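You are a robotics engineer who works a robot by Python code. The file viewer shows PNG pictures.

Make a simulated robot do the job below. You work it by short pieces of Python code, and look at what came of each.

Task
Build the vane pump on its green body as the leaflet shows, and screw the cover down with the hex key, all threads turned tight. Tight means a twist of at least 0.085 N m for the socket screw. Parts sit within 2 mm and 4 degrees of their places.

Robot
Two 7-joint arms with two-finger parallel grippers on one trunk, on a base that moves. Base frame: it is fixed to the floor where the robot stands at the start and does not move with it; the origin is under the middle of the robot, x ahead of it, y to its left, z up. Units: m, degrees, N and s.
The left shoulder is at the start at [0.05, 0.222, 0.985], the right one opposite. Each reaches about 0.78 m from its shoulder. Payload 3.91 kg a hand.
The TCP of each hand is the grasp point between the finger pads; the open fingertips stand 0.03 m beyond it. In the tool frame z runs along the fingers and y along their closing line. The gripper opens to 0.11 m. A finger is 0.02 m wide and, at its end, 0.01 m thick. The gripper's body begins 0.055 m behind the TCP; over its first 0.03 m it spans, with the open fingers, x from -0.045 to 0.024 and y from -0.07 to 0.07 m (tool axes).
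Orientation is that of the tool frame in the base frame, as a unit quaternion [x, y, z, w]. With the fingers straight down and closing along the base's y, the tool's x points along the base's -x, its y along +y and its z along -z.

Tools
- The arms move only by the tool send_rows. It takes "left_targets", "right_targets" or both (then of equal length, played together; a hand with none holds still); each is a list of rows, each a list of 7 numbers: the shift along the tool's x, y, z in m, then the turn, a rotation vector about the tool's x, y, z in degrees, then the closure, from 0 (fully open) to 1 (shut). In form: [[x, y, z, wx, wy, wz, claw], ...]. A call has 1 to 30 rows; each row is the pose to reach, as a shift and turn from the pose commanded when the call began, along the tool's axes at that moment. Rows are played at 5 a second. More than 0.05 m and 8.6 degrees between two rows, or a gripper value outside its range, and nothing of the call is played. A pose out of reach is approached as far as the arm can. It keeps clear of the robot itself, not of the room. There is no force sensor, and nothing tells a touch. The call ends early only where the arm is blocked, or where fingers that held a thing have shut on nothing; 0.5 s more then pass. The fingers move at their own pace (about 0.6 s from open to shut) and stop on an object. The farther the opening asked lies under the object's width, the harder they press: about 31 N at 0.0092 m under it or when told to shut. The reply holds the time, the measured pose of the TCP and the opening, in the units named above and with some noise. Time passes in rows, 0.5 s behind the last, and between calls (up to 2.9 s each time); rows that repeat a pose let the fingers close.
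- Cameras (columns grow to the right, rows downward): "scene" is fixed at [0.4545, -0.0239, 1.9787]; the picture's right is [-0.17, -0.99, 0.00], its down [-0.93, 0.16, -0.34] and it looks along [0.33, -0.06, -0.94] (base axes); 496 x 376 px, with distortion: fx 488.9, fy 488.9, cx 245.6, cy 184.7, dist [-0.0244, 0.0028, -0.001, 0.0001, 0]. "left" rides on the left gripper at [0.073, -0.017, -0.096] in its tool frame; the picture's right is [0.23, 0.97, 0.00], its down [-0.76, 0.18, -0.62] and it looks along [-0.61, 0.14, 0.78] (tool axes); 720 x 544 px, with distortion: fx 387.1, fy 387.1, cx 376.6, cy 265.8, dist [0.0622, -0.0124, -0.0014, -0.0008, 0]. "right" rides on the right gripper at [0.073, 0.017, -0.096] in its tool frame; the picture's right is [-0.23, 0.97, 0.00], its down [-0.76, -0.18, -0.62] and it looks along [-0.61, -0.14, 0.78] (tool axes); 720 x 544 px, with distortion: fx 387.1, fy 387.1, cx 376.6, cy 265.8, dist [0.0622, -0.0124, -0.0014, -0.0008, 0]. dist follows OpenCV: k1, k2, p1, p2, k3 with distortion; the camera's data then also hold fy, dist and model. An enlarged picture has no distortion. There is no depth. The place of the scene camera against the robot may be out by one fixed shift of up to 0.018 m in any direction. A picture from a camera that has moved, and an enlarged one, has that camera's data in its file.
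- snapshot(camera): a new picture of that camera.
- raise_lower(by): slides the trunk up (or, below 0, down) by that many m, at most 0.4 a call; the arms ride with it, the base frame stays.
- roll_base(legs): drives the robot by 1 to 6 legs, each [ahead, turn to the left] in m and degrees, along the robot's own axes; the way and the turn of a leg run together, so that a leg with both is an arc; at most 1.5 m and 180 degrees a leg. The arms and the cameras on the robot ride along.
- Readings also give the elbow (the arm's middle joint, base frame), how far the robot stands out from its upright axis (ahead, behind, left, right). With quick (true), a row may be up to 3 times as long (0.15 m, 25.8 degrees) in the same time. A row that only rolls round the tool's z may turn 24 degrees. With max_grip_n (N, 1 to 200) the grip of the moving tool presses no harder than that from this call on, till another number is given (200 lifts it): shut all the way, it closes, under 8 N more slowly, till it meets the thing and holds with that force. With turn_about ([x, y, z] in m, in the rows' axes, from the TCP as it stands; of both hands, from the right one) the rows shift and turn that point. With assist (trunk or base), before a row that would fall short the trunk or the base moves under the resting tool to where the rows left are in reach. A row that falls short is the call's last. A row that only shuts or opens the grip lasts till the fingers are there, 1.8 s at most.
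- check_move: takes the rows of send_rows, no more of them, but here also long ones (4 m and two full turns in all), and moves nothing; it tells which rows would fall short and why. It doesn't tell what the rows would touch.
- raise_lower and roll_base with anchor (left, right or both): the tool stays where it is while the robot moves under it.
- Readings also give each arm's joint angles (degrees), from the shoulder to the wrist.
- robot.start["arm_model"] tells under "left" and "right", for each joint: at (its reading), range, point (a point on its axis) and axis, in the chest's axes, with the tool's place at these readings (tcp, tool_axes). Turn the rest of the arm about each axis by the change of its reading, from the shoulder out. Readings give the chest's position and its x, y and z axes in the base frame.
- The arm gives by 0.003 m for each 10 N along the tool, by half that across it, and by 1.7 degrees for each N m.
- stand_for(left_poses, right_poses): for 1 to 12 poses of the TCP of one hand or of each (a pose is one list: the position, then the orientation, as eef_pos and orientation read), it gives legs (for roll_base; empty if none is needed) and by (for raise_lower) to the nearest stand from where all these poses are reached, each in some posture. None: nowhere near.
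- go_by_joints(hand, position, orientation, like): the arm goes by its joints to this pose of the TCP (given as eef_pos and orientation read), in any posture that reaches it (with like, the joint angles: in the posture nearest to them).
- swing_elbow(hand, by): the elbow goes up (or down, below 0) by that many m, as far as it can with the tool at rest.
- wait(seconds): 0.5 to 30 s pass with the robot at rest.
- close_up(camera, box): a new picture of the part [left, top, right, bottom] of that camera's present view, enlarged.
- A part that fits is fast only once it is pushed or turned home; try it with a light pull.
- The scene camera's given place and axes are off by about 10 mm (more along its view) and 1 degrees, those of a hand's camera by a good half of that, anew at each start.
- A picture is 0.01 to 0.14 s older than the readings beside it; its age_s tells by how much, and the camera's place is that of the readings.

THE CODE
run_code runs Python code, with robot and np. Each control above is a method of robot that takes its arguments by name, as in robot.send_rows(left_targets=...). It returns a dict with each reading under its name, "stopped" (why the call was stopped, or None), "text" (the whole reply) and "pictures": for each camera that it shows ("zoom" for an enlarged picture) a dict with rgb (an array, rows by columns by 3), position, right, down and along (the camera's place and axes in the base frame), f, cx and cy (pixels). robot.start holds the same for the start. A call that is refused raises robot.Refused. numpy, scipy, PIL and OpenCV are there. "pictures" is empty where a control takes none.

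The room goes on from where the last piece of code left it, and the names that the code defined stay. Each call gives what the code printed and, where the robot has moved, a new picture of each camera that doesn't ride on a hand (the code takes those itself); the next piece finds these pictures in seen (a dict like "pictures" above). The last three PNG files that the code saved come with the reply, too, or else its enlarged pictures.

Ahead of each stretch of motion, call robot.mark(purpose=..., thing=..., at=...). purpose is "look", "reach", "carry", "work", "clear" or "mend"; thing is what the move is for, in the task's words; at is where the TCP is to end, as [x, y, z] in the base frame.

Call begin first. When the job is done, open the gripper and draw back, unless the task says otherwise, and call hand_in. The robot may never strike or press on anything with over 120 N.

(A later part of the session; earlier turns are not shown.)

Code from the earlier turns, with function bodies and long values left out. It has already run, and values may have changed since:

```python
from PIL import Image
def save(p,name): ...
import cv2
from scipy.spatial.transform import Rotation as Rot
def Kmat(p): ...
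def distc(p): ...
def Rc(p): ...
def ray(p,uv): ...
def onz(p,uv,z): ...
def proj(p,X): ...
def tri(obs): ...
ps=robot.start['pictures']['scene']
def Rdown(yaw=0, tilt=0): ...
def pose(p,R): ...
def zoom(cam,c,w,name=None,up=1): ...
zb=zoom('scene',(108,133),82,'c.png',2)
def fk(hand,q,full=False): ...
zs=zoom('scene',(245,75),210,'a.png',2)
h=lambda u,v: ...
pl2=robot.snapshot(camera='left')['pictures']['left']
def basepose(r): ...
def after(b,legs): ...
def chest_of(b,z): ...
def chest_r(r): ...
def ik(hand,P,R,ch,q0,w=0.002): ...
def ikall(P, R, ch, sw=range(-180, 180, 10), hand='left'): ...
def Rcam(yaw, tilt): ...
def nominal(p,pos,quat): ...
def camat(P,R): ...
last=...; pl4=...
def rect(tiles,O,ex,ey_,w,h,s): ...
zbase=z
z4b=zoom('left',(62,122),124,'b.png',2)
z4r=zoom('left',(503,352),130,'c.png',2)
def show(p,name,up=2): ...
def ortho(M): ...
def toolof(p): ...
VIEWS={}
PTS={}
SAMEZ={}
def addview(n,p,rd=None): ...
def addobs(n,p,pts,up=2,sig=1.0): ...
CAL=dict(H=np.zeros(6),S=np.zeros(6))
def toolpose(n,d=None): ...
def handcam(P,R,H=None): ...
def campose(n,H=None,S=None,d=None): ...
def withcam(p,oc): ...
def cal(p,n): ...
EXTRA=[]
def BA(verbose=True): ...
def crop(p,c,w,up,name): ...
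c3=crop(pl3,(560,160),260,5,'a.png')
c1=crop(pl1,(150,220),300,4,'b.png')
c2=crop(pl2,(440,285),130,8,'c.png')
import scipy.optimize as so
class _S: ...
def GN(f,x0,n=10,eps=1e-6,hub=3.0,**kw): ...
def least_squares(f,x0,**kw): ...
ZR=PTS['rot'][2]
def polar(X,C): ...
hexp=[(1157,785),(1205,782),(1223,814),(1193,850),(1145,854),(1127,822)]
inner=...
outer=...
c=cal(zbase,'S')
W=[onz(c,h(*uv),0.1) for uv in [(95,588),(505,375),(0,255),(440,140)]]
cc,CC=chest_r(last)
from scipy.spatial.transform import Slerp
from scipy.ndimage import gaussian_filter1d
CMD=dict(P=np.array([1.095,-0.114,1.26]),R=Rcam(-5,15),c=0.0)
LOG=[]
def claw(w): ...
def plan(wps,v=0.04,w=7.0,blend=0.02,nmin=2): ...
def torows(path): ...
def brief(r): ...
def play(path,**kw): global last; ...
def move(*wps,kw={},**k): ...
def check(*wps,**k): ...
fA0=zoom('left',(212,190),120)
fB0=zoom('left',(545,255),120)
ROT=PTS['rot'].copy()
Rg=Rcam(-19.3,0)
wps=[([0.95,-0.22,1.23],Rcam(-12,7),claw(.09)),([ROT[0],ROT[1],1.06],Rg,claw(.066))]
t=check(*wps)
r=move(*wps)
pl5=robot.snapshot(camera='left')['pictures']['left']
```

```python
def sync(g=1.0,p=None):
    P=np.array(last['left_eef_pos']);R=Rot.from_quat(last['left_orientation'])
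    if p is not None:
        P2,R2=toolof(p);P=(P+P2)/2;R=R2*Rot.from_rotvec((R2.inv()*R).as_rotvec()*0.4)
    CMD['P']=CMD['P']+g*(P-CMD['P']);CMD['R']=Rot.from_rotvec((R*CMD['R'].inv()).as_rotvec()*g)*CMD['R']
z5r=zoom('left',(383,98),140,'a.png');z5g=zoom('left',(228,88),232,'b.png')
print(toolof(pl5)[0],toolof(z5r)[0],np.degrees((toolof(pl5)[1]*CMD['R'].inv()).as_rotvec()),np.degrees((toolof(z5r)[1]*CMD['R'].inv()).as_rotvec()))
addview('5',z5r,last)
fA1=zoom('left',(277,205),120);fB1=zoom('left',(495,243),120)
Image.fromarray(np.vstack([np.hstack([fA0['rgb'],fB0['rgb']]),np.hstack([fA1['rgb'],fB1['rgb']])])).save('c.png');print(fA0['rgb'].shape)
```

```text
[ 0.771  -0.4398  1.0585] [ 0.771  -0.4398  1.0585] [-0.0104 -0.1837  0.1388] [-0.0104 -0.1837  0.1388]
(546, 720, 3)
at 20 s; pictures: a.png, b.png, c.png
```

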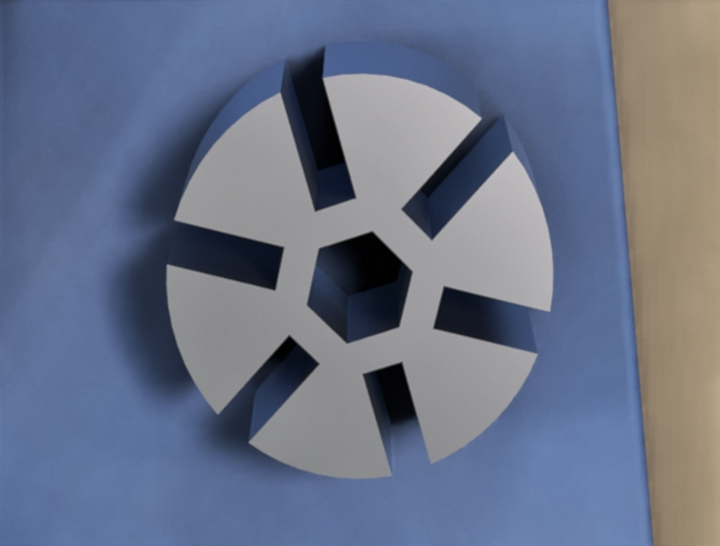

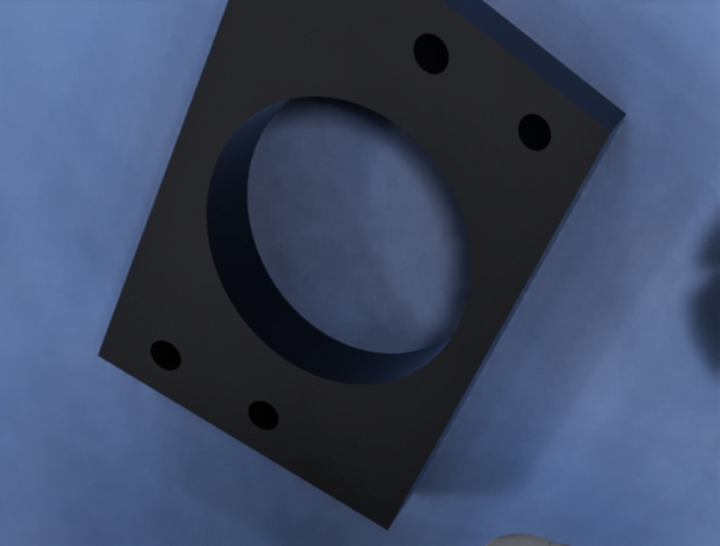

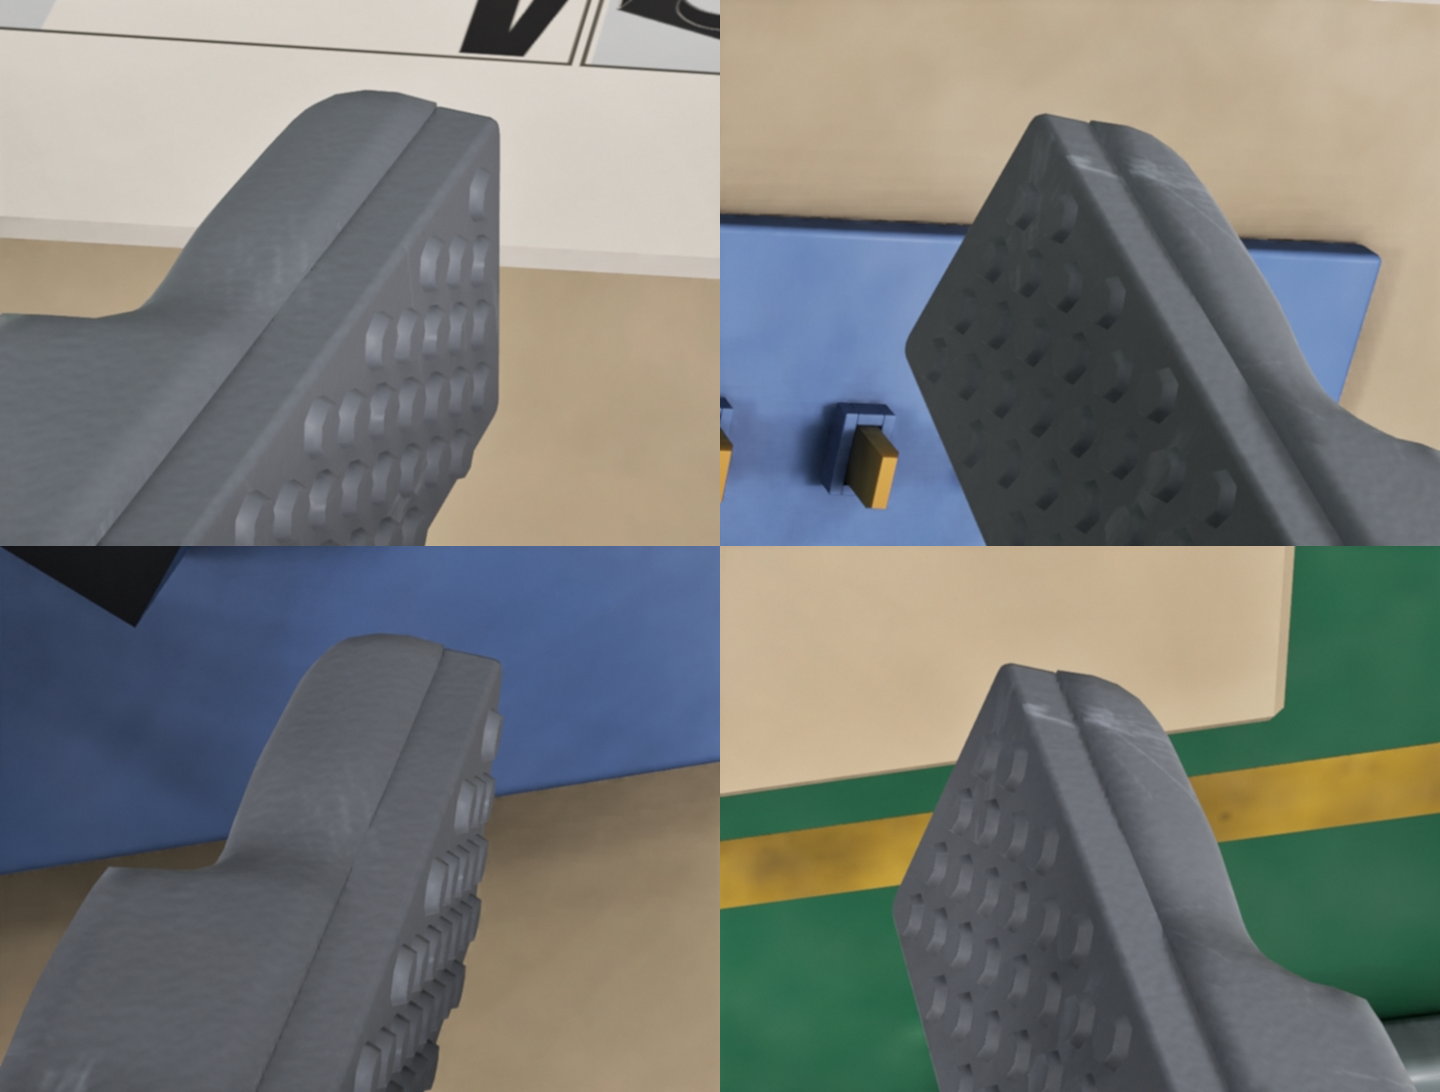

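```python
def nrm_(p,uv): return np.r_[cv2.undistortPoints(np.array([[uv]],float),Kmat(p),distc(p))[0,0],1]
FING=dict(j=[(nrm_(fA0,(437,104)),-1,.11),(nrm_(fB0,(370,121)),1,.11),(nrm_(fA1,(444,101)),-1,.0663),(nrm_(fB1,(337,125)),1,.0663)],
 f=[(nrm_(fA0,(499,120)),-1,.11),(nrm_(fB0,(320,112)),1,.11),(nrm_(fA1,(501,113)),-1,.0663),(nrm_(fB1,(284,116)),1,.0663)],
 b=[(nrm_(fA0,(498,410)),-1,.11),(nrm_(fB0,(184,350)),1,.11),(nrm_(fB1,(172,367)),1,.0663)])
def fingpts(H,z=0.03):
    o,C=handcam(np.zeros(3),Rot.identity(),H);out={}
    for k,L in FING.items():
        A=[]
        for n,s,w in L:
            d=C@n;X=o+d*(z-o[2])/d[2];A.append([X[0],s*X[1]-w/2])
        out[k]=np.array(A)
    return out
def fingres(H,S,D,X):
    o=fingpts(H);return np.r_[(o['j']-o['j'].mean(0)).ravel()/.0001,(o['f']-o['f'].mean(0)).ravel()/.0002,(o['b']-o['b'].mean(0)).ravel()/.0002,(o['f'][:,0].mean()+o['b'][:,0].mean())/.0003]
print({k:(v*1000).round(2).tolist() for k,v in fingpts(CAL['H']).items()})
EXTRA[:]=[fingres]
def auto(n,p,clicks,cands,up=1,sig=1.0):
    # give each click the name of the nearest projected known point, after removing the common shift
    c=cal(p,n);U=proj(c,[PTS[k] for k in cands]);Q=(np.array(clicks,float)+.5)/up-.5
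    best=None
    for u in U:
        sh=Q[0]-u;d=np.linalg.norm(Q[:,None]-(U+sh)[None],axis=2);e=d.min(1).sum()+np.linalg.norm(sh)*.3
        if best is None or e<best[0]:best=(e,d.argmin(1),sh)
    addobs(n,p,{cands[j]:clicks[i] for i,j in enumerate(best[1])},up=up,sig=sig);print('shift',best[2].round(1))
BA(False)
auto('5',z5r,[(372,231),(412,271),(400,327),(347,343),(307,305),(319,248),(315,211),(356,198),(402,209),(432,240),(443,286),(434,328),(402,362),(363,374),(319,364),(290,336),(276,290),(284,247),(281,92),(323,78),(481,118),(513,152),(550,311),(537,353),(431,463),(391,475),(249,442),(218,414),(167,265),(174,220)],SAMEZ['rot'][1:])
addobs('5',z5g,dict(h1=(431,53),h2=(534.5,132),h3=(165.5,355),h4=(263,415),r4=(98,355),r3=(388,529),r2=(609,131),r2b=(626,114)),up=1,sig=.7)
BA();print({k:(v*1000).round(2).tolist() for k,v in fingpts(CAL['H']).items()})
def cen(ks): return np.mean([PTS[k] for k in ks],0)
C=cen(SAMEZ['rot'][1:]);print(C,PTS['rot'],PTS['mat1'],PTS['r1'],PTS['sh'])
print([tuple(map(float,polar(PTS[k],C))) for k in SAMEZ['rot'][1:]])
```

```text
{'j': [[10.58, 4.04], [10.63, 3.15], [10.54, 4.03], [10.61, 3.15]], 'f': [[10.4, 0.66], [10.52, -0.16], [10.54, 0.77], [10.46, -0.23]], 'b': [[-8.73, 0.63], [-8.81, -0.16], [-9.17, -0.04]]}
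shift [-15.3   6. ]
H [ 0.95 -2.53  0.93  0.87  0.31  0.35] sd [0.36 0.15 0.41 0.04 0.06 0.04]
S [-10.89   4.02  11.78   0.82  -0.33  -1.2 ] rms 0.5
0 [ 0.34 -0.7   0.56 -0.05 -0.04 -0.02]
1 [-0.34  0.28  0.06  0.03  0.02 -0.04]
2 [ 0.16  0.07  0.08  0.   -0.03  0.01]
3 [-0.03  0.6   0.    0.05  0.01  0.02]
4 [-0.04  0.32 -0.08  0.03  0.    0.03]
5 [-0.08 -0.58 -0.64 -0.03 -0.   -0.01]
bad [('0', 'mat1', [-2.9, 1.8]), ('1', 'r3', [-3.3, -1.7])]
{'j': [[9.87, 3.73], [9.88, 3.72], [9.82, 3.67], [9.86, 3.67]], 'f': [[9.69, 0.34], [9.77, 0.4], [9.82, 0.41], [9.72, 0.29]], 'b': [[-9.49, 0.32], [-9.61, 0.41], [-9.96, 0.47]]}
[ 0.7742 -0.4391  0.8796] [ 0.7744 -0.4391  0.8796] [ 0.6744 -0.0589  0.8579] [ 0.8575 -0.3481  0.8798] [1.0608 0.2421 0.9149]
[(7.16, 40.4), (7.13, -18.8), (7.06, -78.9), (7.21, -139.0), (7.13, 160.7), (7.13, 101.0), (10.99, 25.1), (10.93, -3.5), (10.98, -35.4), (10.97, -63.7), (10.89, -94.7), (11.04, -123.2), (10.98, -154.9), (10.98, 176.6), (11.02, 144.9), (10.95, 117.3), (10.89, 85.2), (10.94, 56.5), (25.03, 16.9), (25.01, 4.6), (24.96, -42.7), (24.98, -55.7), (25.04, -102.8), (24.89, -115.5), (24.93, -162.7), (24.96, -175.8), (24.96, 137.1), (24.96, 124.4), (25.04, 77.3), (25.08, 64.6)]
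at 20 s; pictures: none, as the robot has not moved
```

```python
sync(1.0)
r=robot.raise_lower(by=-0.095);last=r;CMD['P']=CMD['P']+[0,0,-.095];brief(r)
def here(n):
    p=robot.snapshot(camera='left')['pictures']['left'];addview(n,p,last);VIEWS[n]['Pc'],VIEWS[n]['Rc']=toolof(p);VIEWS[n]['Pr']=np.array(last['left_eef_pos']);VIEWS[n]['Rr']=Rot.from_quat(last['left_orientation']);VIEWS[n]['cmd']=dict(CMD);VIEWS[n]['p']=p
    print('cam-read mm',((VIEWS[n]['Pc']-VIEWS[n]['Pr'])*1000).round(2),np.degrees((VIEWS[n]['Rc']*VIEWS[n]['Rr'].inv()).as_rotvec()).round(2));return p
def zat(n,X,size,name=None,up=1):
    c=cal(VIEWS[n]['p'],n);uv=proj(c,X)[0];dep=(np.array(X)-c['position'])@c['along'];w=min(720,max(100,387*size/dep/0.755));return zoom('left',uv,w,name,up)
p=here('6');save(p,'a.png')
z6r=zat('6',C,0.062,'b.png')
def overlay(p,oc,curves,name,up=2,pts=()):
    c=withcam(p,oc);im=np.array(Image.fromarray(p['rgb']).resize((p['rgb'].shape[1]*up,p['rgb'].shape[0]*up),Image.BICUBIC));cols=[(255,0,0),(0,255,0),(255,0,255),(0,255,255),(255,160,0)]
    for i,G in enumerate(curves):
        for cv_ in G:
            uv=(proj(c,cv_)+.5)*up-.5
            if np.abs(uv).max()<1e5: cv2.polylines(im,[(uv*16).round().astype(np.int32)],False,cols[i%5],1,cv2.LINE_AA,4)
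    for X in pts:
        uv=(proj(c,X)[0]+.5)*up-.5;cv2.circle(im,tuple((uv*16).round().astype(int).tolist()),32,(255,0,0),-1,cv2.LINE_AA,4)
    if name:Image.fromarray(im).save(name)
    return im
overlay(z6r,campose('6'),[],'b.png',2,[PTS[k] for k in SAMEZ['rot']]);
```

```text
t 21.3 P [ 0.7718 -0.4409  0.9631] err mm [-0.9 -0.5  0.8] rot [-0.11  0.02 -0.  ] w 0.0663 q [-34.1, 133.4, 12.1, 99.9, -55.4, 59.0, 73.5] chest [0.2983, -0.1283, 1.1305] stopped None
cam-read mm [-0.72  1.28  0.89] [ 0.02 -0.06 -0.18]
at 21 s; pictures: scene, a.png, b.png
```

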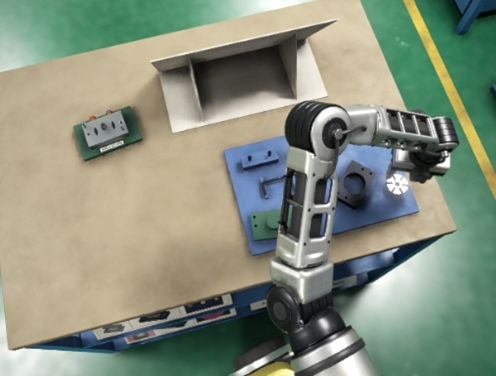

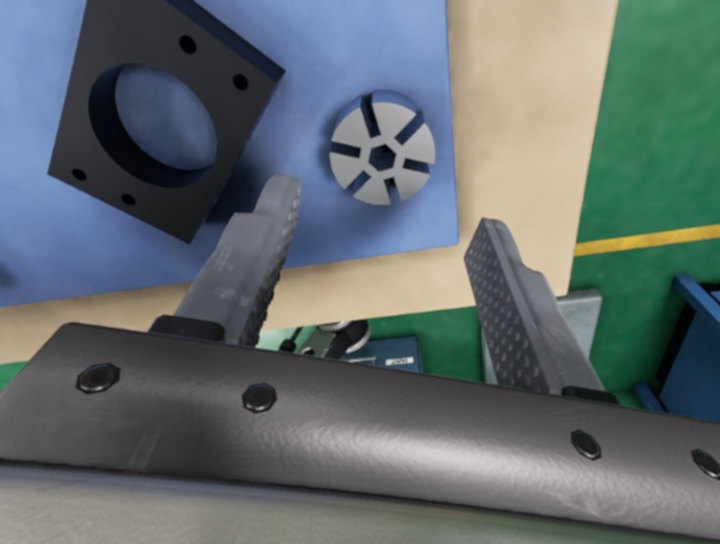

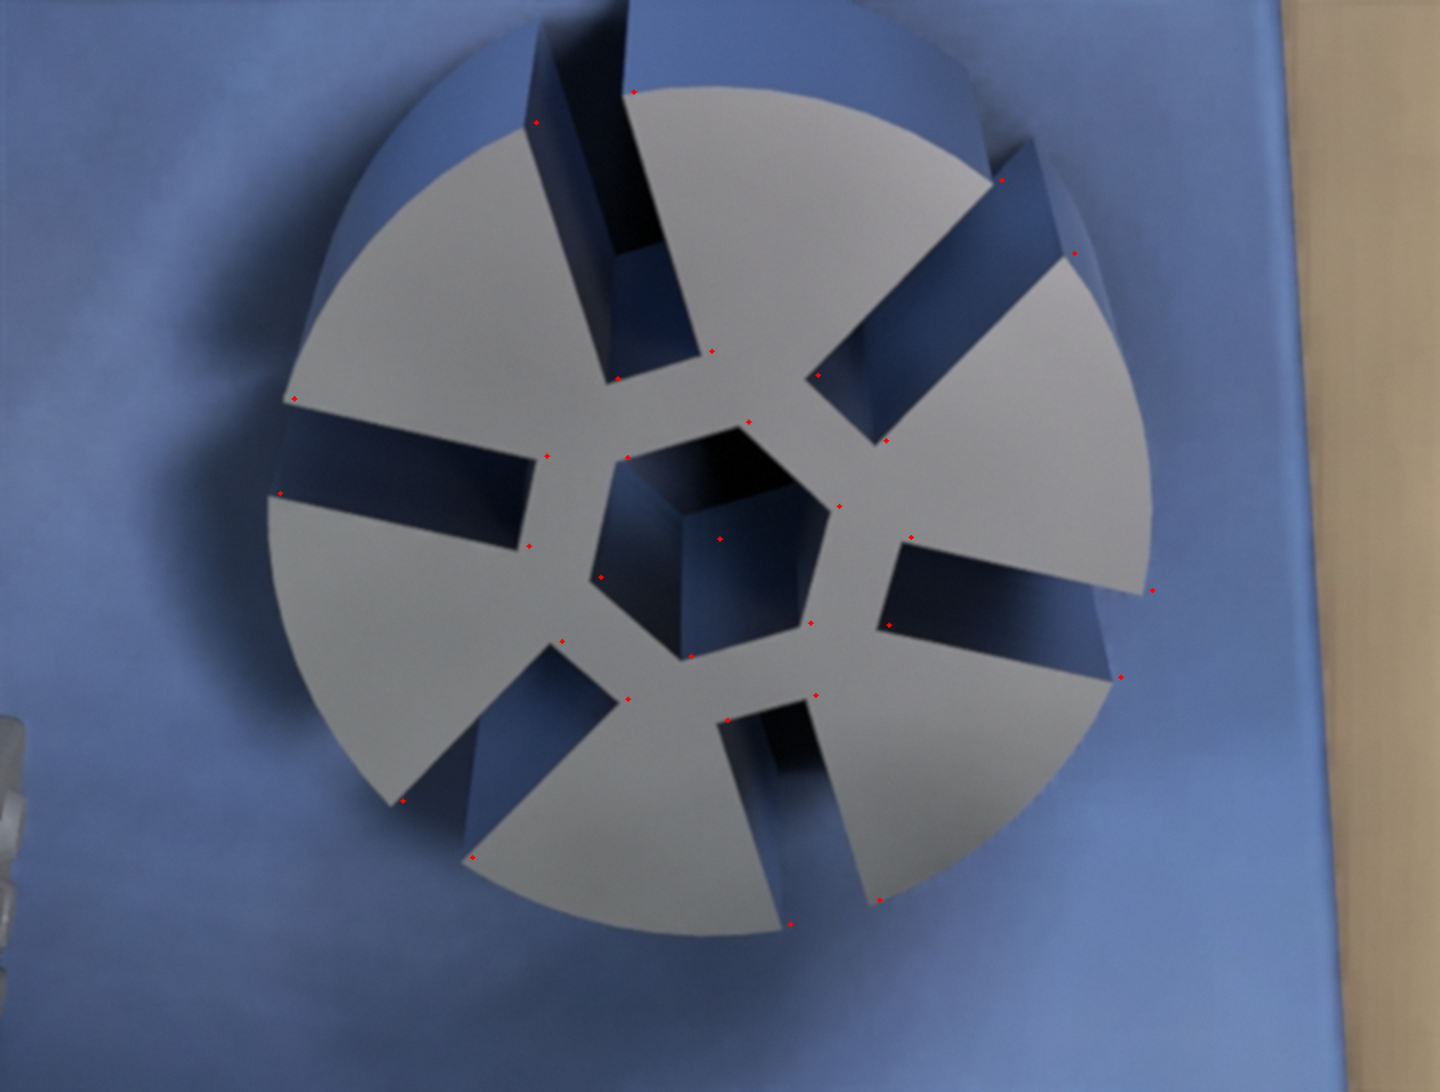

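```python
from scipy.ndimage import map_coordinates,gaussian_filter
def seg(a,b,n=10,m=0.08):
    t=np.linspace(m,1-m,n)[:,None];return np.array(a,float)*(1-t)+np.array(b,float)*t
def arc(c,r,a0=0,a1=360,n=40):
    t=np.radians(np.linspace(a0,a1,n));return np.array(c,float)+r*np.c_[np.cos(t),np.sin(t),0*t]
def Rz(a): return Rot.from_euler('z',a,degrees=True)
def place(curves,x):
    M=(Rot.from_rotvec([x[4],x[5],0])*Rot.from_rotvec([0,0,x[3]])).as_matrix();return [c@M.T+x[:3] for c in curves]
def pj(c,X):
    q=(X-c['position'])@Rc(c);n=q[:,:2]/q[:,2:];k=distc(c)
    if k.any():
        x,y=n.T;r2=x*x+y*y;g=1+k[0]*r2+k[1]*r2*r2;n=np.c_[x*g+2*k[2]*x*y+k[3]*(r2+2*x*x),y*g+k[2]*(r2+2*y*y)+2*k[3]*x*y]
    return n*c['f']+[c['cx'],c['cy']]
def edgefit(items,x0,sig,ds=(14,8,4,3,2.5),thr=1.2,verbose=True,xp=None):
    # items: (picture with camera, model(x)->curves, optional mask)
    x=np.array(x0,float);xp=x.copy() if xp is None else np.array(xp,float);sig=np.array(sig,float);free=np.where(sig>0)[0]
    ims=[gaussian_filter(np.sqrt(it[0]['rgb'].astype(float)+6)*16,(1,1,0)) for it in items]
    for d in ds:
        M=[]
        for it,im in zip(items,ims):
            c,mod=it[:2];U=[pj(c,cv_) for cv_ in mod(x)];T=np.concatenate([np.gradient(u,axis=0) for u in U]);U=np.concatenate(U)
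            T/=np.linalg.norm(T,axis=1,keepdims=True)+1e-12;N=np.c_[-T[:,1],T[:,0]];s=np.arange(-d-1,d+1.01,.5)
            pr=0
            for o in (-2,0,2):
                Q=U[:,None]+N[:,None]*s[None,:,None]+T[:,None]*o
                pr=pr+np.stack([map_coordinates(im[...,k],[Q[...,1],Q[...,0]],order=1,mode='nearest') for k in range(3)],-1)/3
            g=np.linalg.norm(np.gradient(gaussian_filter1d(pr,1,axis=1),axis=1),axis=2)*2/1.73
            j=(g*np.exp(-.5*(s/(1.2*d))**2))[:,2:-2].argmax(1)+2;i=np.arange(len(U));a,b,e=g[i,j-1],g[i,j],g[i,j+1]
            off=s[j]+.5*np.clip(.5*(a-e)/np.minimum(a-2*b+e,-1e-9),-1,1);H,W=im.shape[:2]
            ok=(b>thr)&(U[:,0]>3)&(U[:,0]<W-4)&(U[:,1]>3)&(U[:,1]<H-4)&(np.abs(s[j])<d-.1)
            if len(it)>2 and it[2] is not None: ok&=it[2][U[:,1].clip(0,H-1).astype(int),U[:,0].clip(0,W-1).astype(int)]>0
            M.append((U+N*off[:,None],N,ok))
        def f(x): return np.concatenate([((pj(it[0],np.concatenate(it[1](x)))-m[0])*m[1]).sum(1)[m[2]] for it,m in zip(items,M)])
        for k in range(4):
            r=f(x);J=np.array([(f(x+1e-6*np.eye(len(x))[i])-r)/1e-6 for i in free]).T
            w=1/np.sqrt(1+(r/max(.6,d/(1+k)/1.5))**2)/1.5
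            A=np.r_[J*w[:,None],np.diag(1/sig[free])];x[free]+=np.linalg.lstsq(A,np.r_[-r*w,(xp-x)[free]/sig[free]],rcond=None)[0]
    r=f(x);sd=np.zeros(len(x));sd[free]=np.sqrt(np.diag(np.linalg.inv(A.T@A)))
    if verbose: print('fit n',len(r),'/',sum(len(m[2]) for m in M),'med px',np.median(np.abs(r)).round(2),'|',fmt(x),'| sd',fmt(sd))
    return x
def fmt(x):
    x=np.array(x);return ' '.join('%.2f'%v for v in np.r_[x[:3]*1000,np.degrees(x[3:6]),x[6:]*1000])
def rotor_c(R=.025,w=.00275,ri=.0106,hx=.00714,hexa=True):
    L=[];ro=np.sqrt(R*R-w*w);a=np.degrees(np.arcsin(w/R))
    one=[seg([ri,w,0],[ro,w,0]),seg([ri,-w,0],[ro,-w,0]),seg([ri,-w,0],[ri,w,0],4,.2),arc([0,0,0],R,a+2,58-a,12)]
    if hexa:one.append(seg([hx*.866,-hx/2,0],[hx*.866,hx/2,0],5,.15))
    for k in range(6): M=Rz(60*k).as_matrix();L+=[c@M.T for c in one]
    return L
x0=np.r_[C,np.radians(10.8),0,0,.025,.00275,.0106,.00714]
for n,z in (('5',z5r),('6',z6r)):
    xr=edgefit([(cal(z,n),lambda x:place(rotor_c(*x[6:]),x))],x0,[.003,.003,.003,.05,.02,.02,0,.001,.001,.001])
z6g=zoom('left',(165,120),320,'a.png')
```

```text
fit n 246 / 246 med px 0.1 | 774.47 -439.01 880.55 10.81 -0.11 -0.33 25.00 2.68 10.61 7.10 | sd 0.09 0.02 0.33 0.08 0.35 0.34 0.00 0.02 0.04 0.04
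fit n 246 / 246 med px 0.11 | 774.36 -438.45 880.46 10.77 -0.03 -0.16 25.00 2.70 10.59 7.12 | sd 0.08 0.02 0.20 0.07 0.22 0.22 0.00 0.02 0.04 0.04
at 21 s; pictures: a.png
```

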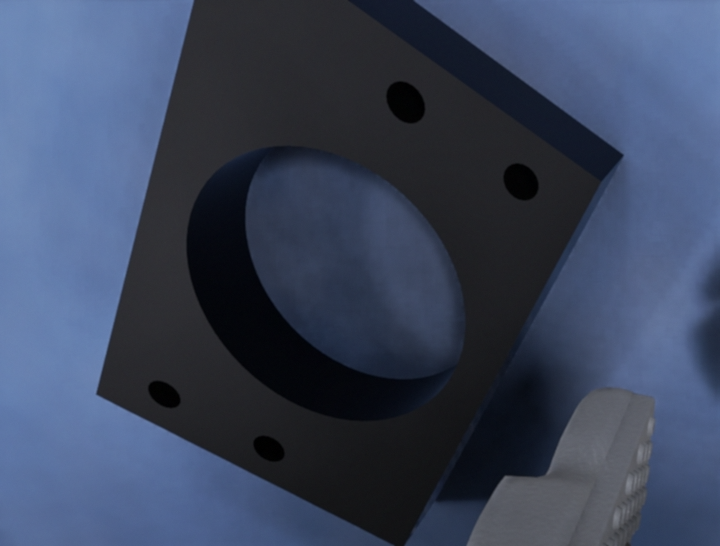

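```python
ROTC=rotor_c(.025,.0027,.0106,.00711)
def setcmd(n): CMD['P'],CMD['R']=toolpose(n)
setcmd('6');Rg=Rcam(-19.2,0);G=np.array([xr[0],xr[1],xr[2]+0.0125])
path=plan([(G,Rg,claw(.060))],v=.025);path+=[(G,Rg,claw(.056)),(G,Rg,1.0)]
r=play(path)
p=here('7');z7r=zat('7',xr[:3],0.066,'b.png')
x7=edgefit([(cal(z7r,'7'),lambda x:place(ROTC,x))],xr[:6],[.003,.003,.003,.05,.02,.02])
def intool(n,x):
    P,R=toolpose(n);Ro=Rot.from_rotvec([x[4],x[5],0])*Rot.from_rotvec([0,0,x[3]]);return R.inv().apply(x[:3]-P),R.inv()*Ro
t,Rr=intool('7',x7);print(t*1000)
save(p,'a.png')
```

```text
t 23.6 P [ 0.7733 -0.4363  0.8912] err mm [-1.1  2.1 -1.8] rot [ 0.09 -0.13  0.09] w 0.0 q [-44.6, 133.7, 11.3, 99.7, -59.1, 48.5, 75.3] chest [0.2983, -0.1284, 1.1305] stopped None
cam-read mm [-1.32 -0.89  1.48] [-0.07  0.03 -0.11]
fit n 44 / 246 med px 0.87 | 771.22 -437.77 878.26 10.02 1.15 -1.56 | sd 0.70 0.07 0.96 0.24 0.44 0.71
[-1.0294  1.4609 13.6713]
at 24 s; pictures: scene, b.png, a.png
```

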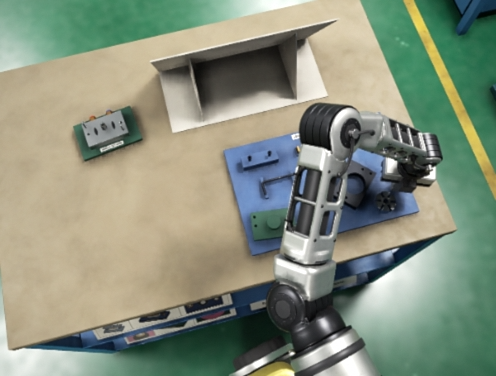

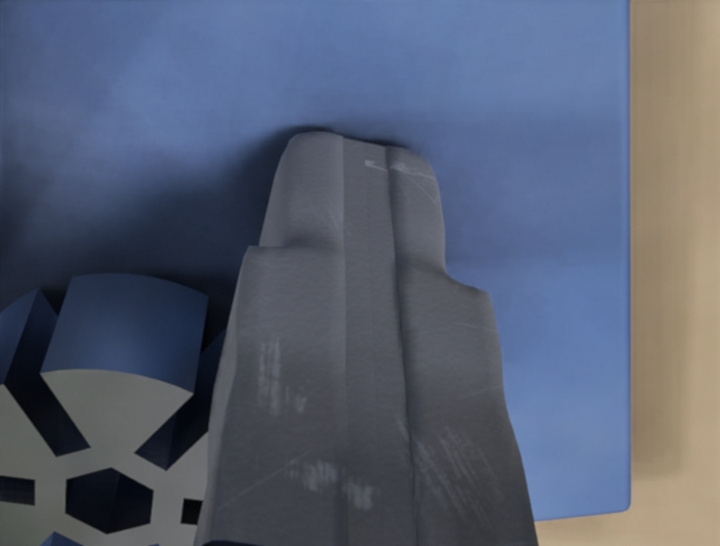

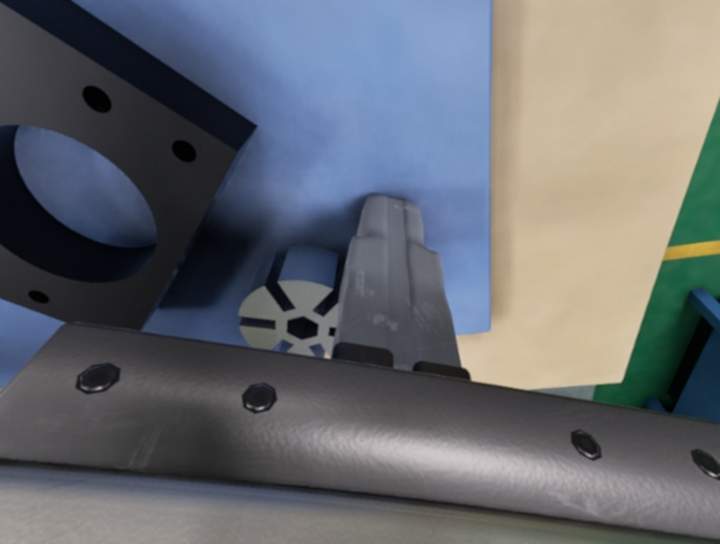

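```python
print(last['text'])
zS=zoom('scene',(372,195),82,'a.png',2)
c=cal(p,'7');print(onz(c,(302,328),0.8805))
z7=zoom('left',(300,305),150,'b.png',2)
z7g=zoom('left',(170,180),340)
overlay(z7g,campose('7'),[],'c.png',2,[PTS[k] for k in SAMEZ['ring']+['r2b']]);
```

```text
time: 23.6
left_eef_pos: [0.7733, -0.4363, 0.8912]
left_orientation: [0.986, -0.166, 0.001, -0.001]
left_gripper_width: 0.0
left_joint angles: [-44.6, 133.7, 11.3, 99.7, -59.1, 48.5, 75.3]
left_elbow: [0.7718, -0.2148, 1.2636]
right_eef_pos: [0.128, -0.561, 1.2247]
right_orientation: [0.606, 0.796, 0.001, 0.0]
right_gripper_width: 0.1099
right_joint angles: [-15.8, 136.9, 41.4, 92.9, -43.4, 101.2, -148.2]
right_elbow: [-0.0672, -0.3605, 1.3435]
left joints allow a turn about the tool's z of: [250.0, -110.0]
trunk travel left (down, up): [-0.372, 0.11]
robot x, y, heading: [0.2985, -0.1285, -74.4]
stands out: [0.485, 0.293, 0.504, 0.49]
chest position: [0.2983, -0.1284, 1.1305]
chest axes: [[0.2668, -0.9638, 0.0], [0.9638, 0.2668, 0.0], [0.0, 0.0, 1.0]]
[ 0.7381 -0.399   0.8805]
at 24 s; pictures: a.png, b.png, c.png
```

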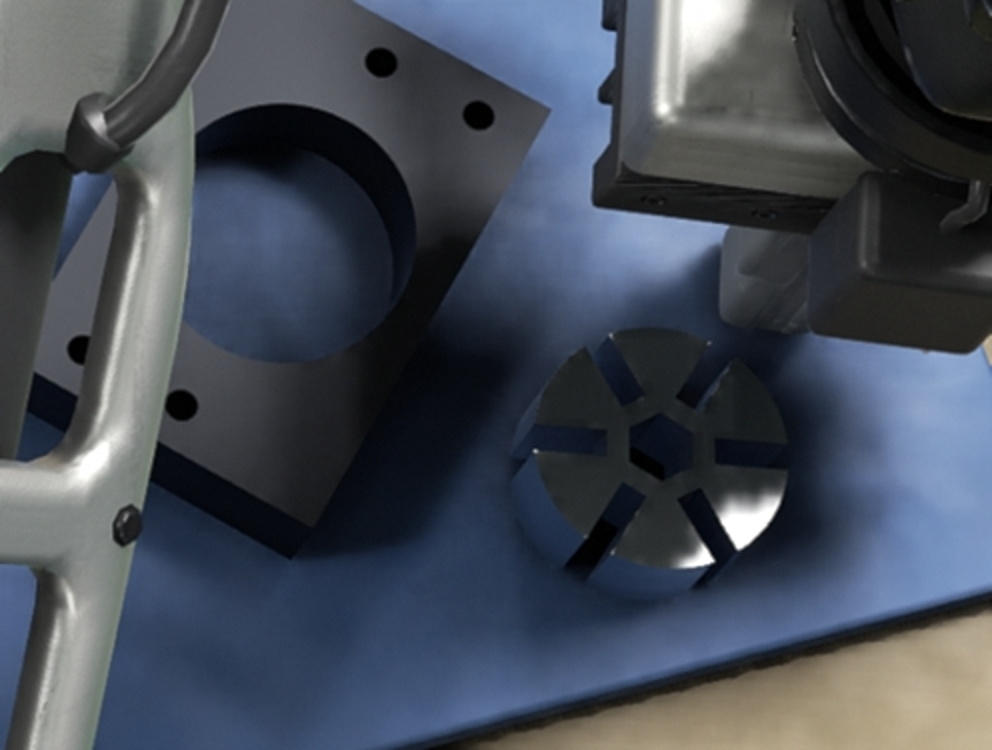

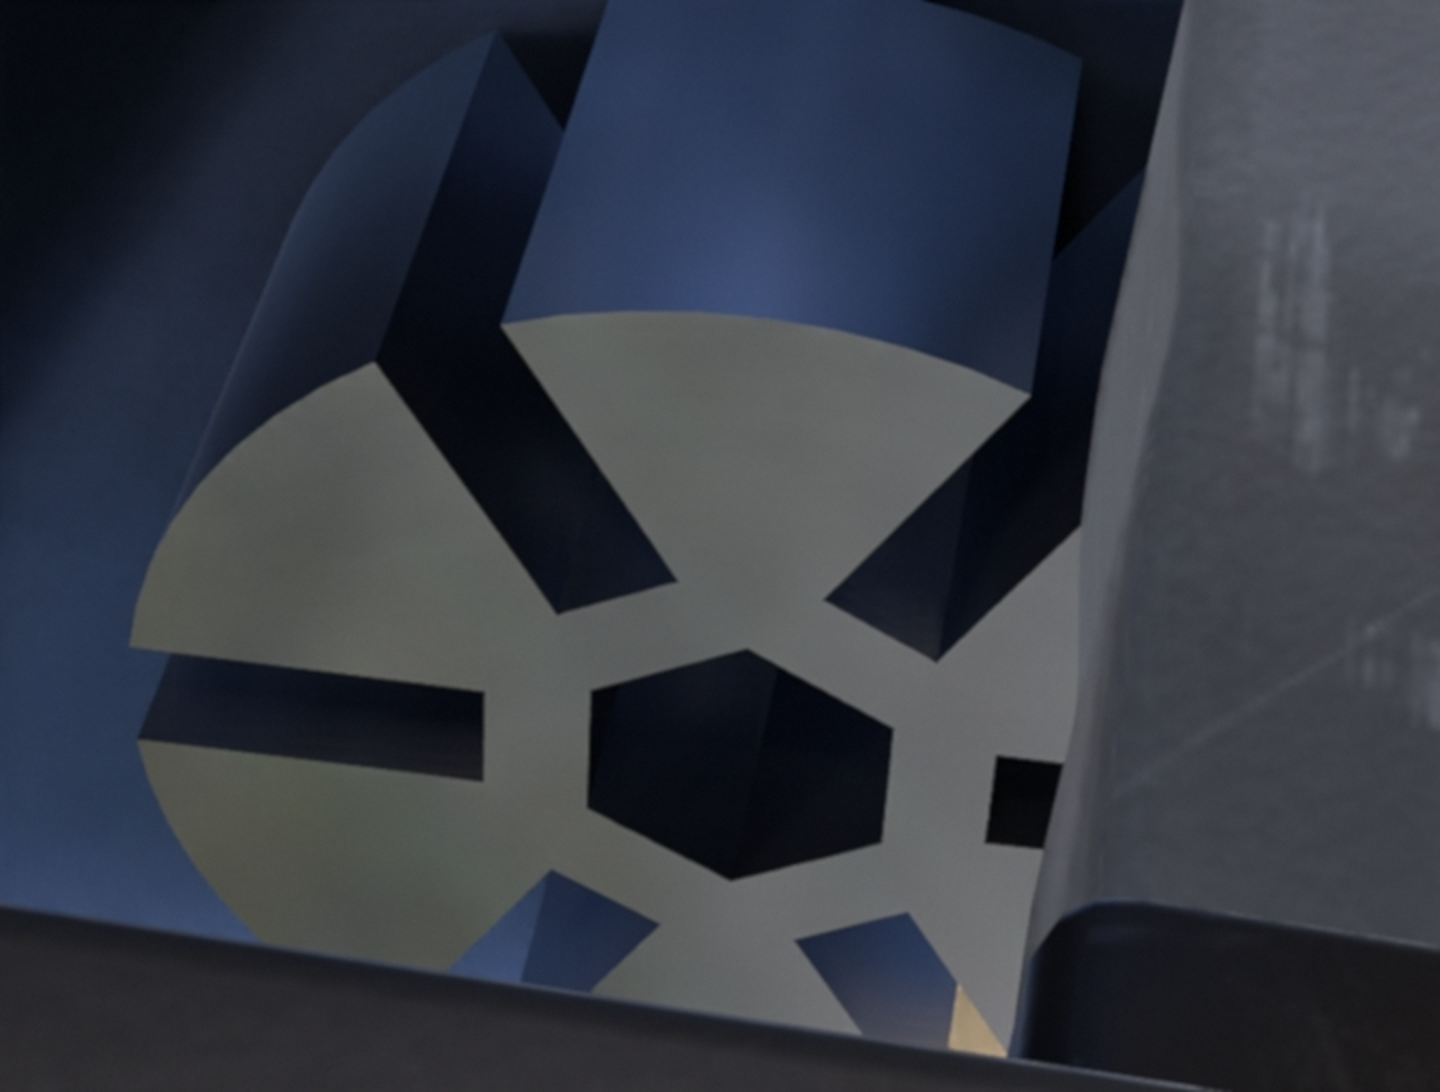

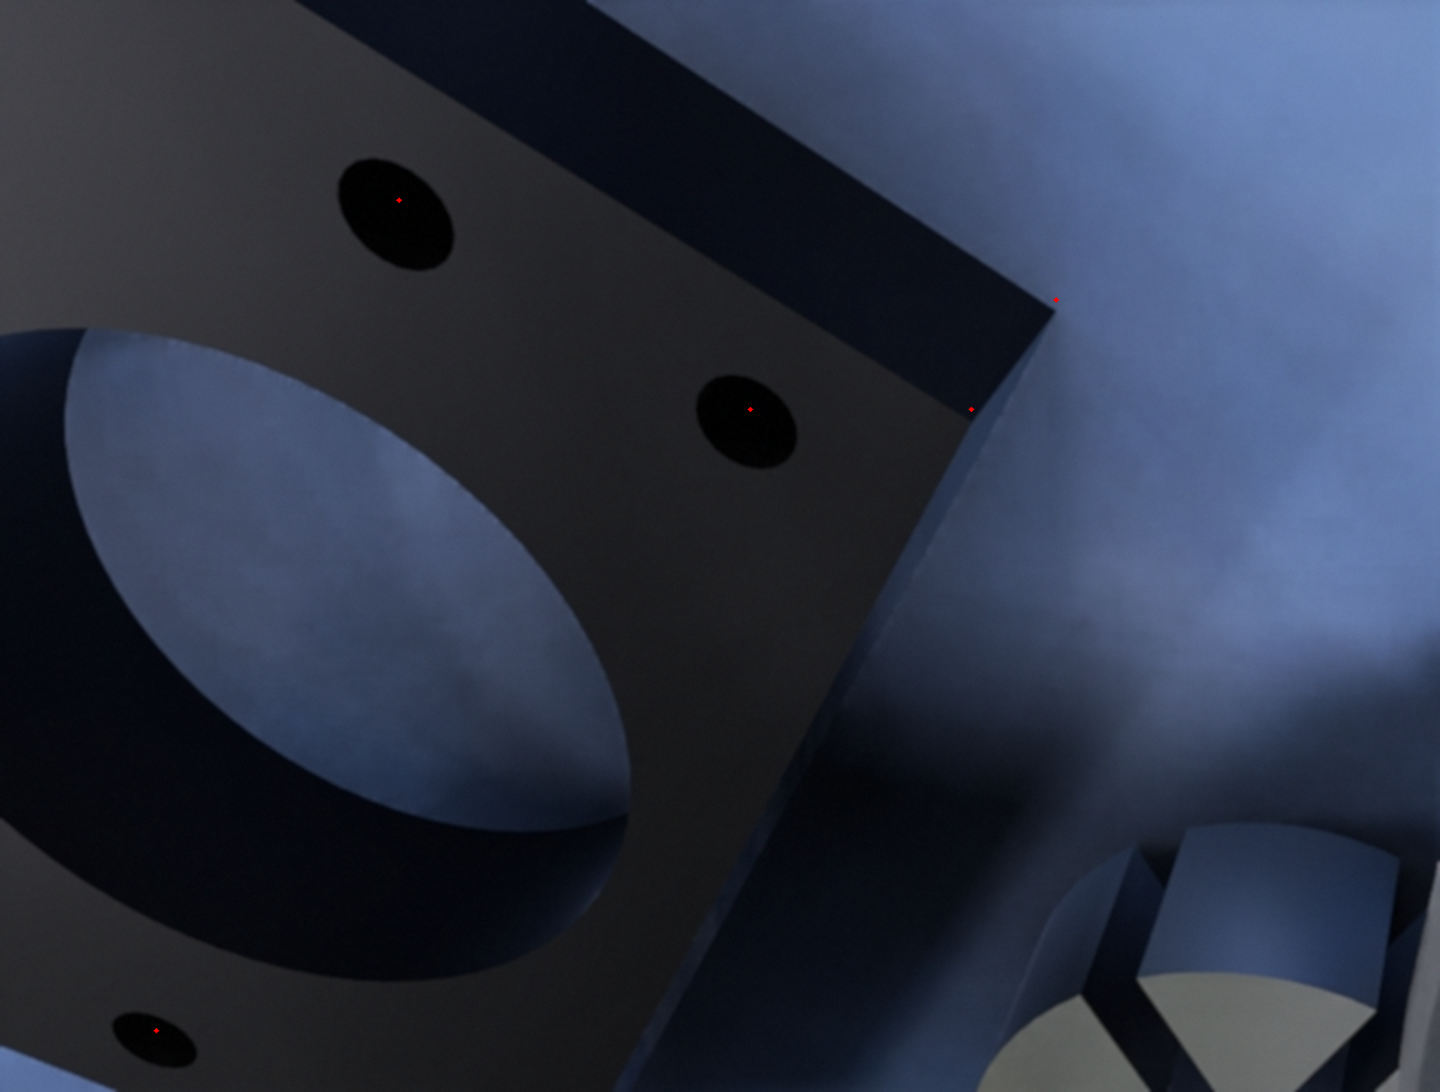

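```python
c=cal(z7,'7');C7=onz(c,h(738,767),0.8805);a7=polar(onz(c,h(135,693),0.8805),C7)[1];print(C7,a7)
x7=edgefit([(c,lambda x:place(ROTC,x))],np.r_[C7,np.radians(a7),0,0],[.003,.003,.003,.05,.02,.02])
yaw=(np.degrees(x7[3])-90-10)%60+10;print(yaw)
robot.mark(purpose='mend',thing='rotor',at=[float(x7[0]),float(x7[1]),0.893])
setcmd('7');P0=CMD['P'].copy();Rg=Rcam(yaw,0)
r=move((P0+[0.002,-0.002,0.04],CMD['R'],1.0),([x7[0],x7[1],0.94],Rg,claw(.072)),v=.03,w=7.5,blend=.008)
p=here('8');z8=zat('8',x7[:3],0.066,'b.png')
x8=edgefit([(cal(z8,'8'),lambda x:place(ROTC,x))],x7,[.003,.003,.003,.05,.02,.02],ds=(20,12,6,3,2.5));save(p,'a.png')
```

```text
[ 0.7381 -0.3991  0.8805] 74.2
fit n 177 / 246 med px 0.17 | 737.85 -398.98 880.27 74.17 -0.02 -0.05 | sd 0.14 0.07 0.14 0.08 0.12 0.11
44.17049671216719
t 26.5 P [ 0.7414 -0.4004  0.9412] err mm [ 3.5 -1.4  1.2] rot [-0.15  0.06 -0.38] w 0.072 q [-28.0, 135.8, 2.9, 113.1, -57.2, 49.3, 142.2] chest [0.2983, -0.1284, 1.1301] stopped None
cam-read mm [-2.4  -1.28  0.38] [-0.02 -0.07  0.09]
fit n 246 / 246 med px 0.18 | 738.43 -399.39 881.10 74.04 0.07 -0.03 | sd 0.05 0.08 0.19 0.07 0.21 0.21
at 26 s; pictures: scene, b.png, a.png
```

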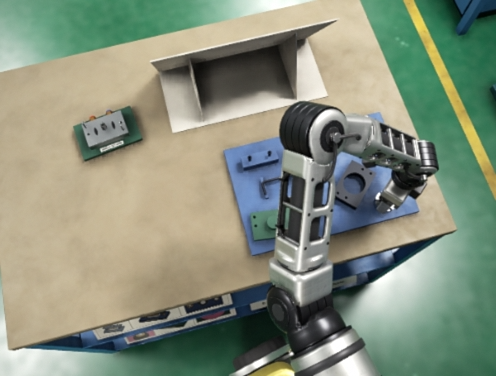

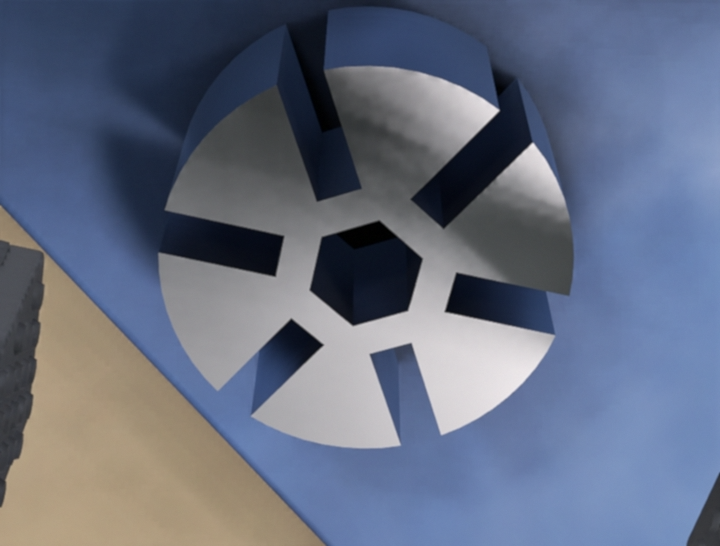

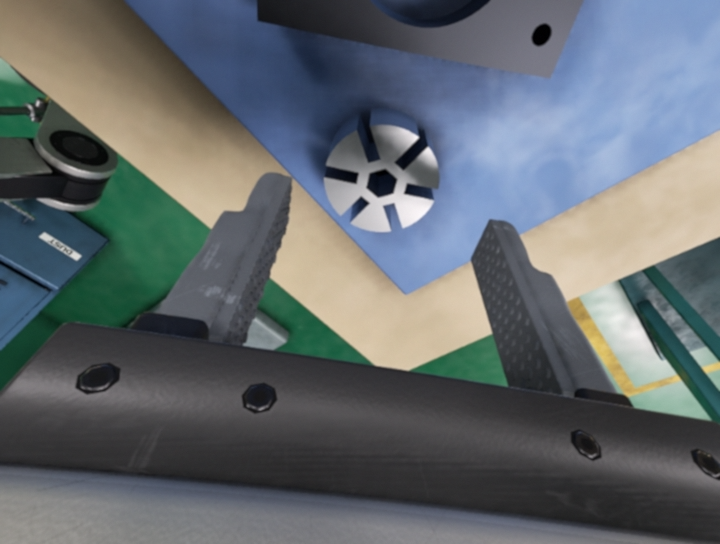

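```python
def blendcmd(n,g):
    P,R=toolpose(n);print('act-cmd',((P-CMD['P'])*1000).round(2),np.degrees((R*CMD['R'].inv()).as_rotvec()).round(2))
    CMD['P']=CMD['P']+g*(P-CMD['P']);CMD['R']=Rot.from_rotvec((R*CMD['R'].inv()).as_rotvec()*g)*CMD['R']
blendcmd('8',0.7)
G=x8[:3]+[0,0,0.0125];Rg=Rcam(np.degrees(x8[3])-30,0)
r=move((G,Rg),v=.02)
p=here('9');z9=zat('9',x8[:3],0.07,'b.png')
x9=edgefit([(cal(z9,'9'),lambda x:place(ROTC,x))],x8,[.003,.003,.003,.05,.02,.02],ds=(20,12,6,3,2.5));save(p,'a.png')
t,Rr=intool('9',x9);print(t*1000);blendcmd('9',0)
```

```text
act-cmd [ 2.34 -2.06  1.39] [-0.16  0.02 -0.32]
t 27.9 P [ 0.7408 -0.4002  0.8928] err mm [ 2.4 -0.8 -0.8] rot [-0.04  0.11  0.37] w 0.072 q [-36.6, 136.7, 2.6, 112.6, -60.9, 41.2, 145.3] chest [0.2984, -0.1284, 1.1301] stopped None
cam-read mm [-1.64  0.12 -0.34] [ 0.12 -0.04 -0.08]
fit n 244 / 246 med px 0.17 | 739.00 -400.30 880.36 74.17 0.13 -0.09 | sd 0.06 0.09 0.15 0.08 0.17 0.17
[-0.8077 -0.5583 12.2707]
act-cmd [ 1.55 -0.75 -0.97] [0.03 0.08 0.32]
at 28 s; pictures: scene, b.png, a.png
```

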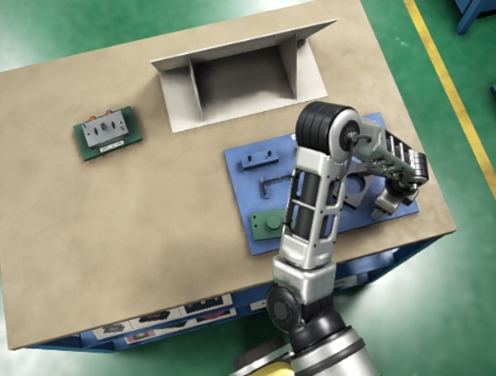

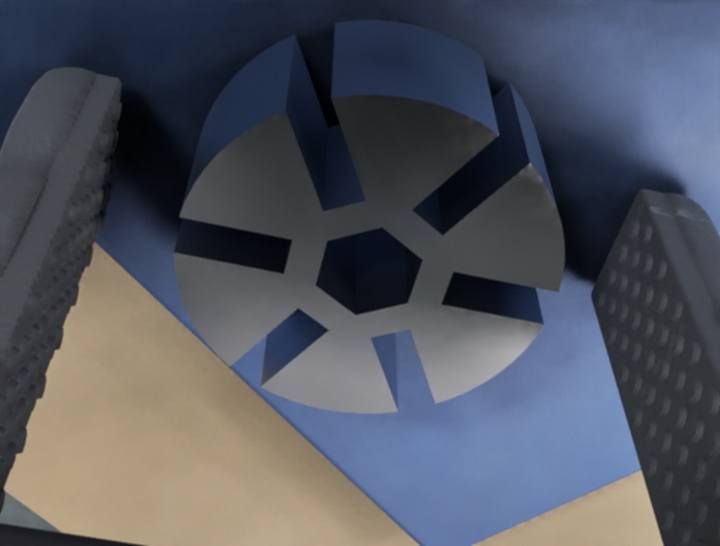

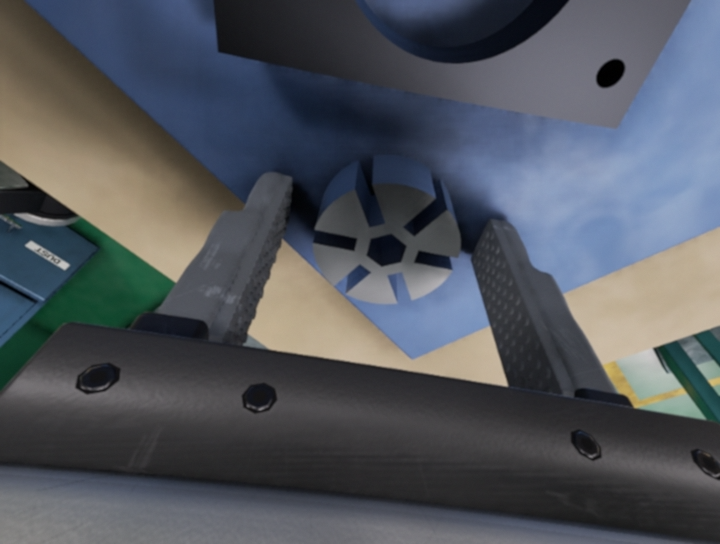

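```python
def grip(w,n=None,rows=1):
    return play([(CMD['P'],CMD['R'],claw(w))]*rows,**({} if n is None else dict(max_grip_n=n)))
r=grip(0.043,7.5)
p=here('10');z10=zat('10',x9[:3],0.07,'b.png',2)
x10=edgefit([(cal(z10,'10'),lambda x:place(ROTC,x))],x9,[.003,.003,.003,.05,.02,.02],ds=(20,12,6,3,2.5))
t,Rr=intool('10',x10);print(t*1000);blendcmd('10',0)
```

```text
t 29.9 P [ 0.7407 -0.4003  0.893 ] err mm [ 2.3 -0.9 -0.6] rot [-0.04  0.11  0.37] w 0.0499 q [-36.7, 136.7, 2.7, 112.6, -60.9, 41.3, 145.3] chest [0.2983, -0.1284, 1.1301] stopped None
cam-read mm [-1.56  0.24 -0.45] [ 0.13 -0.03 -0.09]
fit n 246 / 246 med px 0.2 | 739.37 -400.72 880.39 74.16 0.13 -0.11 | sd 0.06 0.09 0.16 0.08 0.17 0.16
[-0.7694  0.0207 12.3883]
act-cmd [ 1.49 -0.79 -0.82] [0.04 0.09 0.31]
at 30 s; pictures: scene, b.png
```

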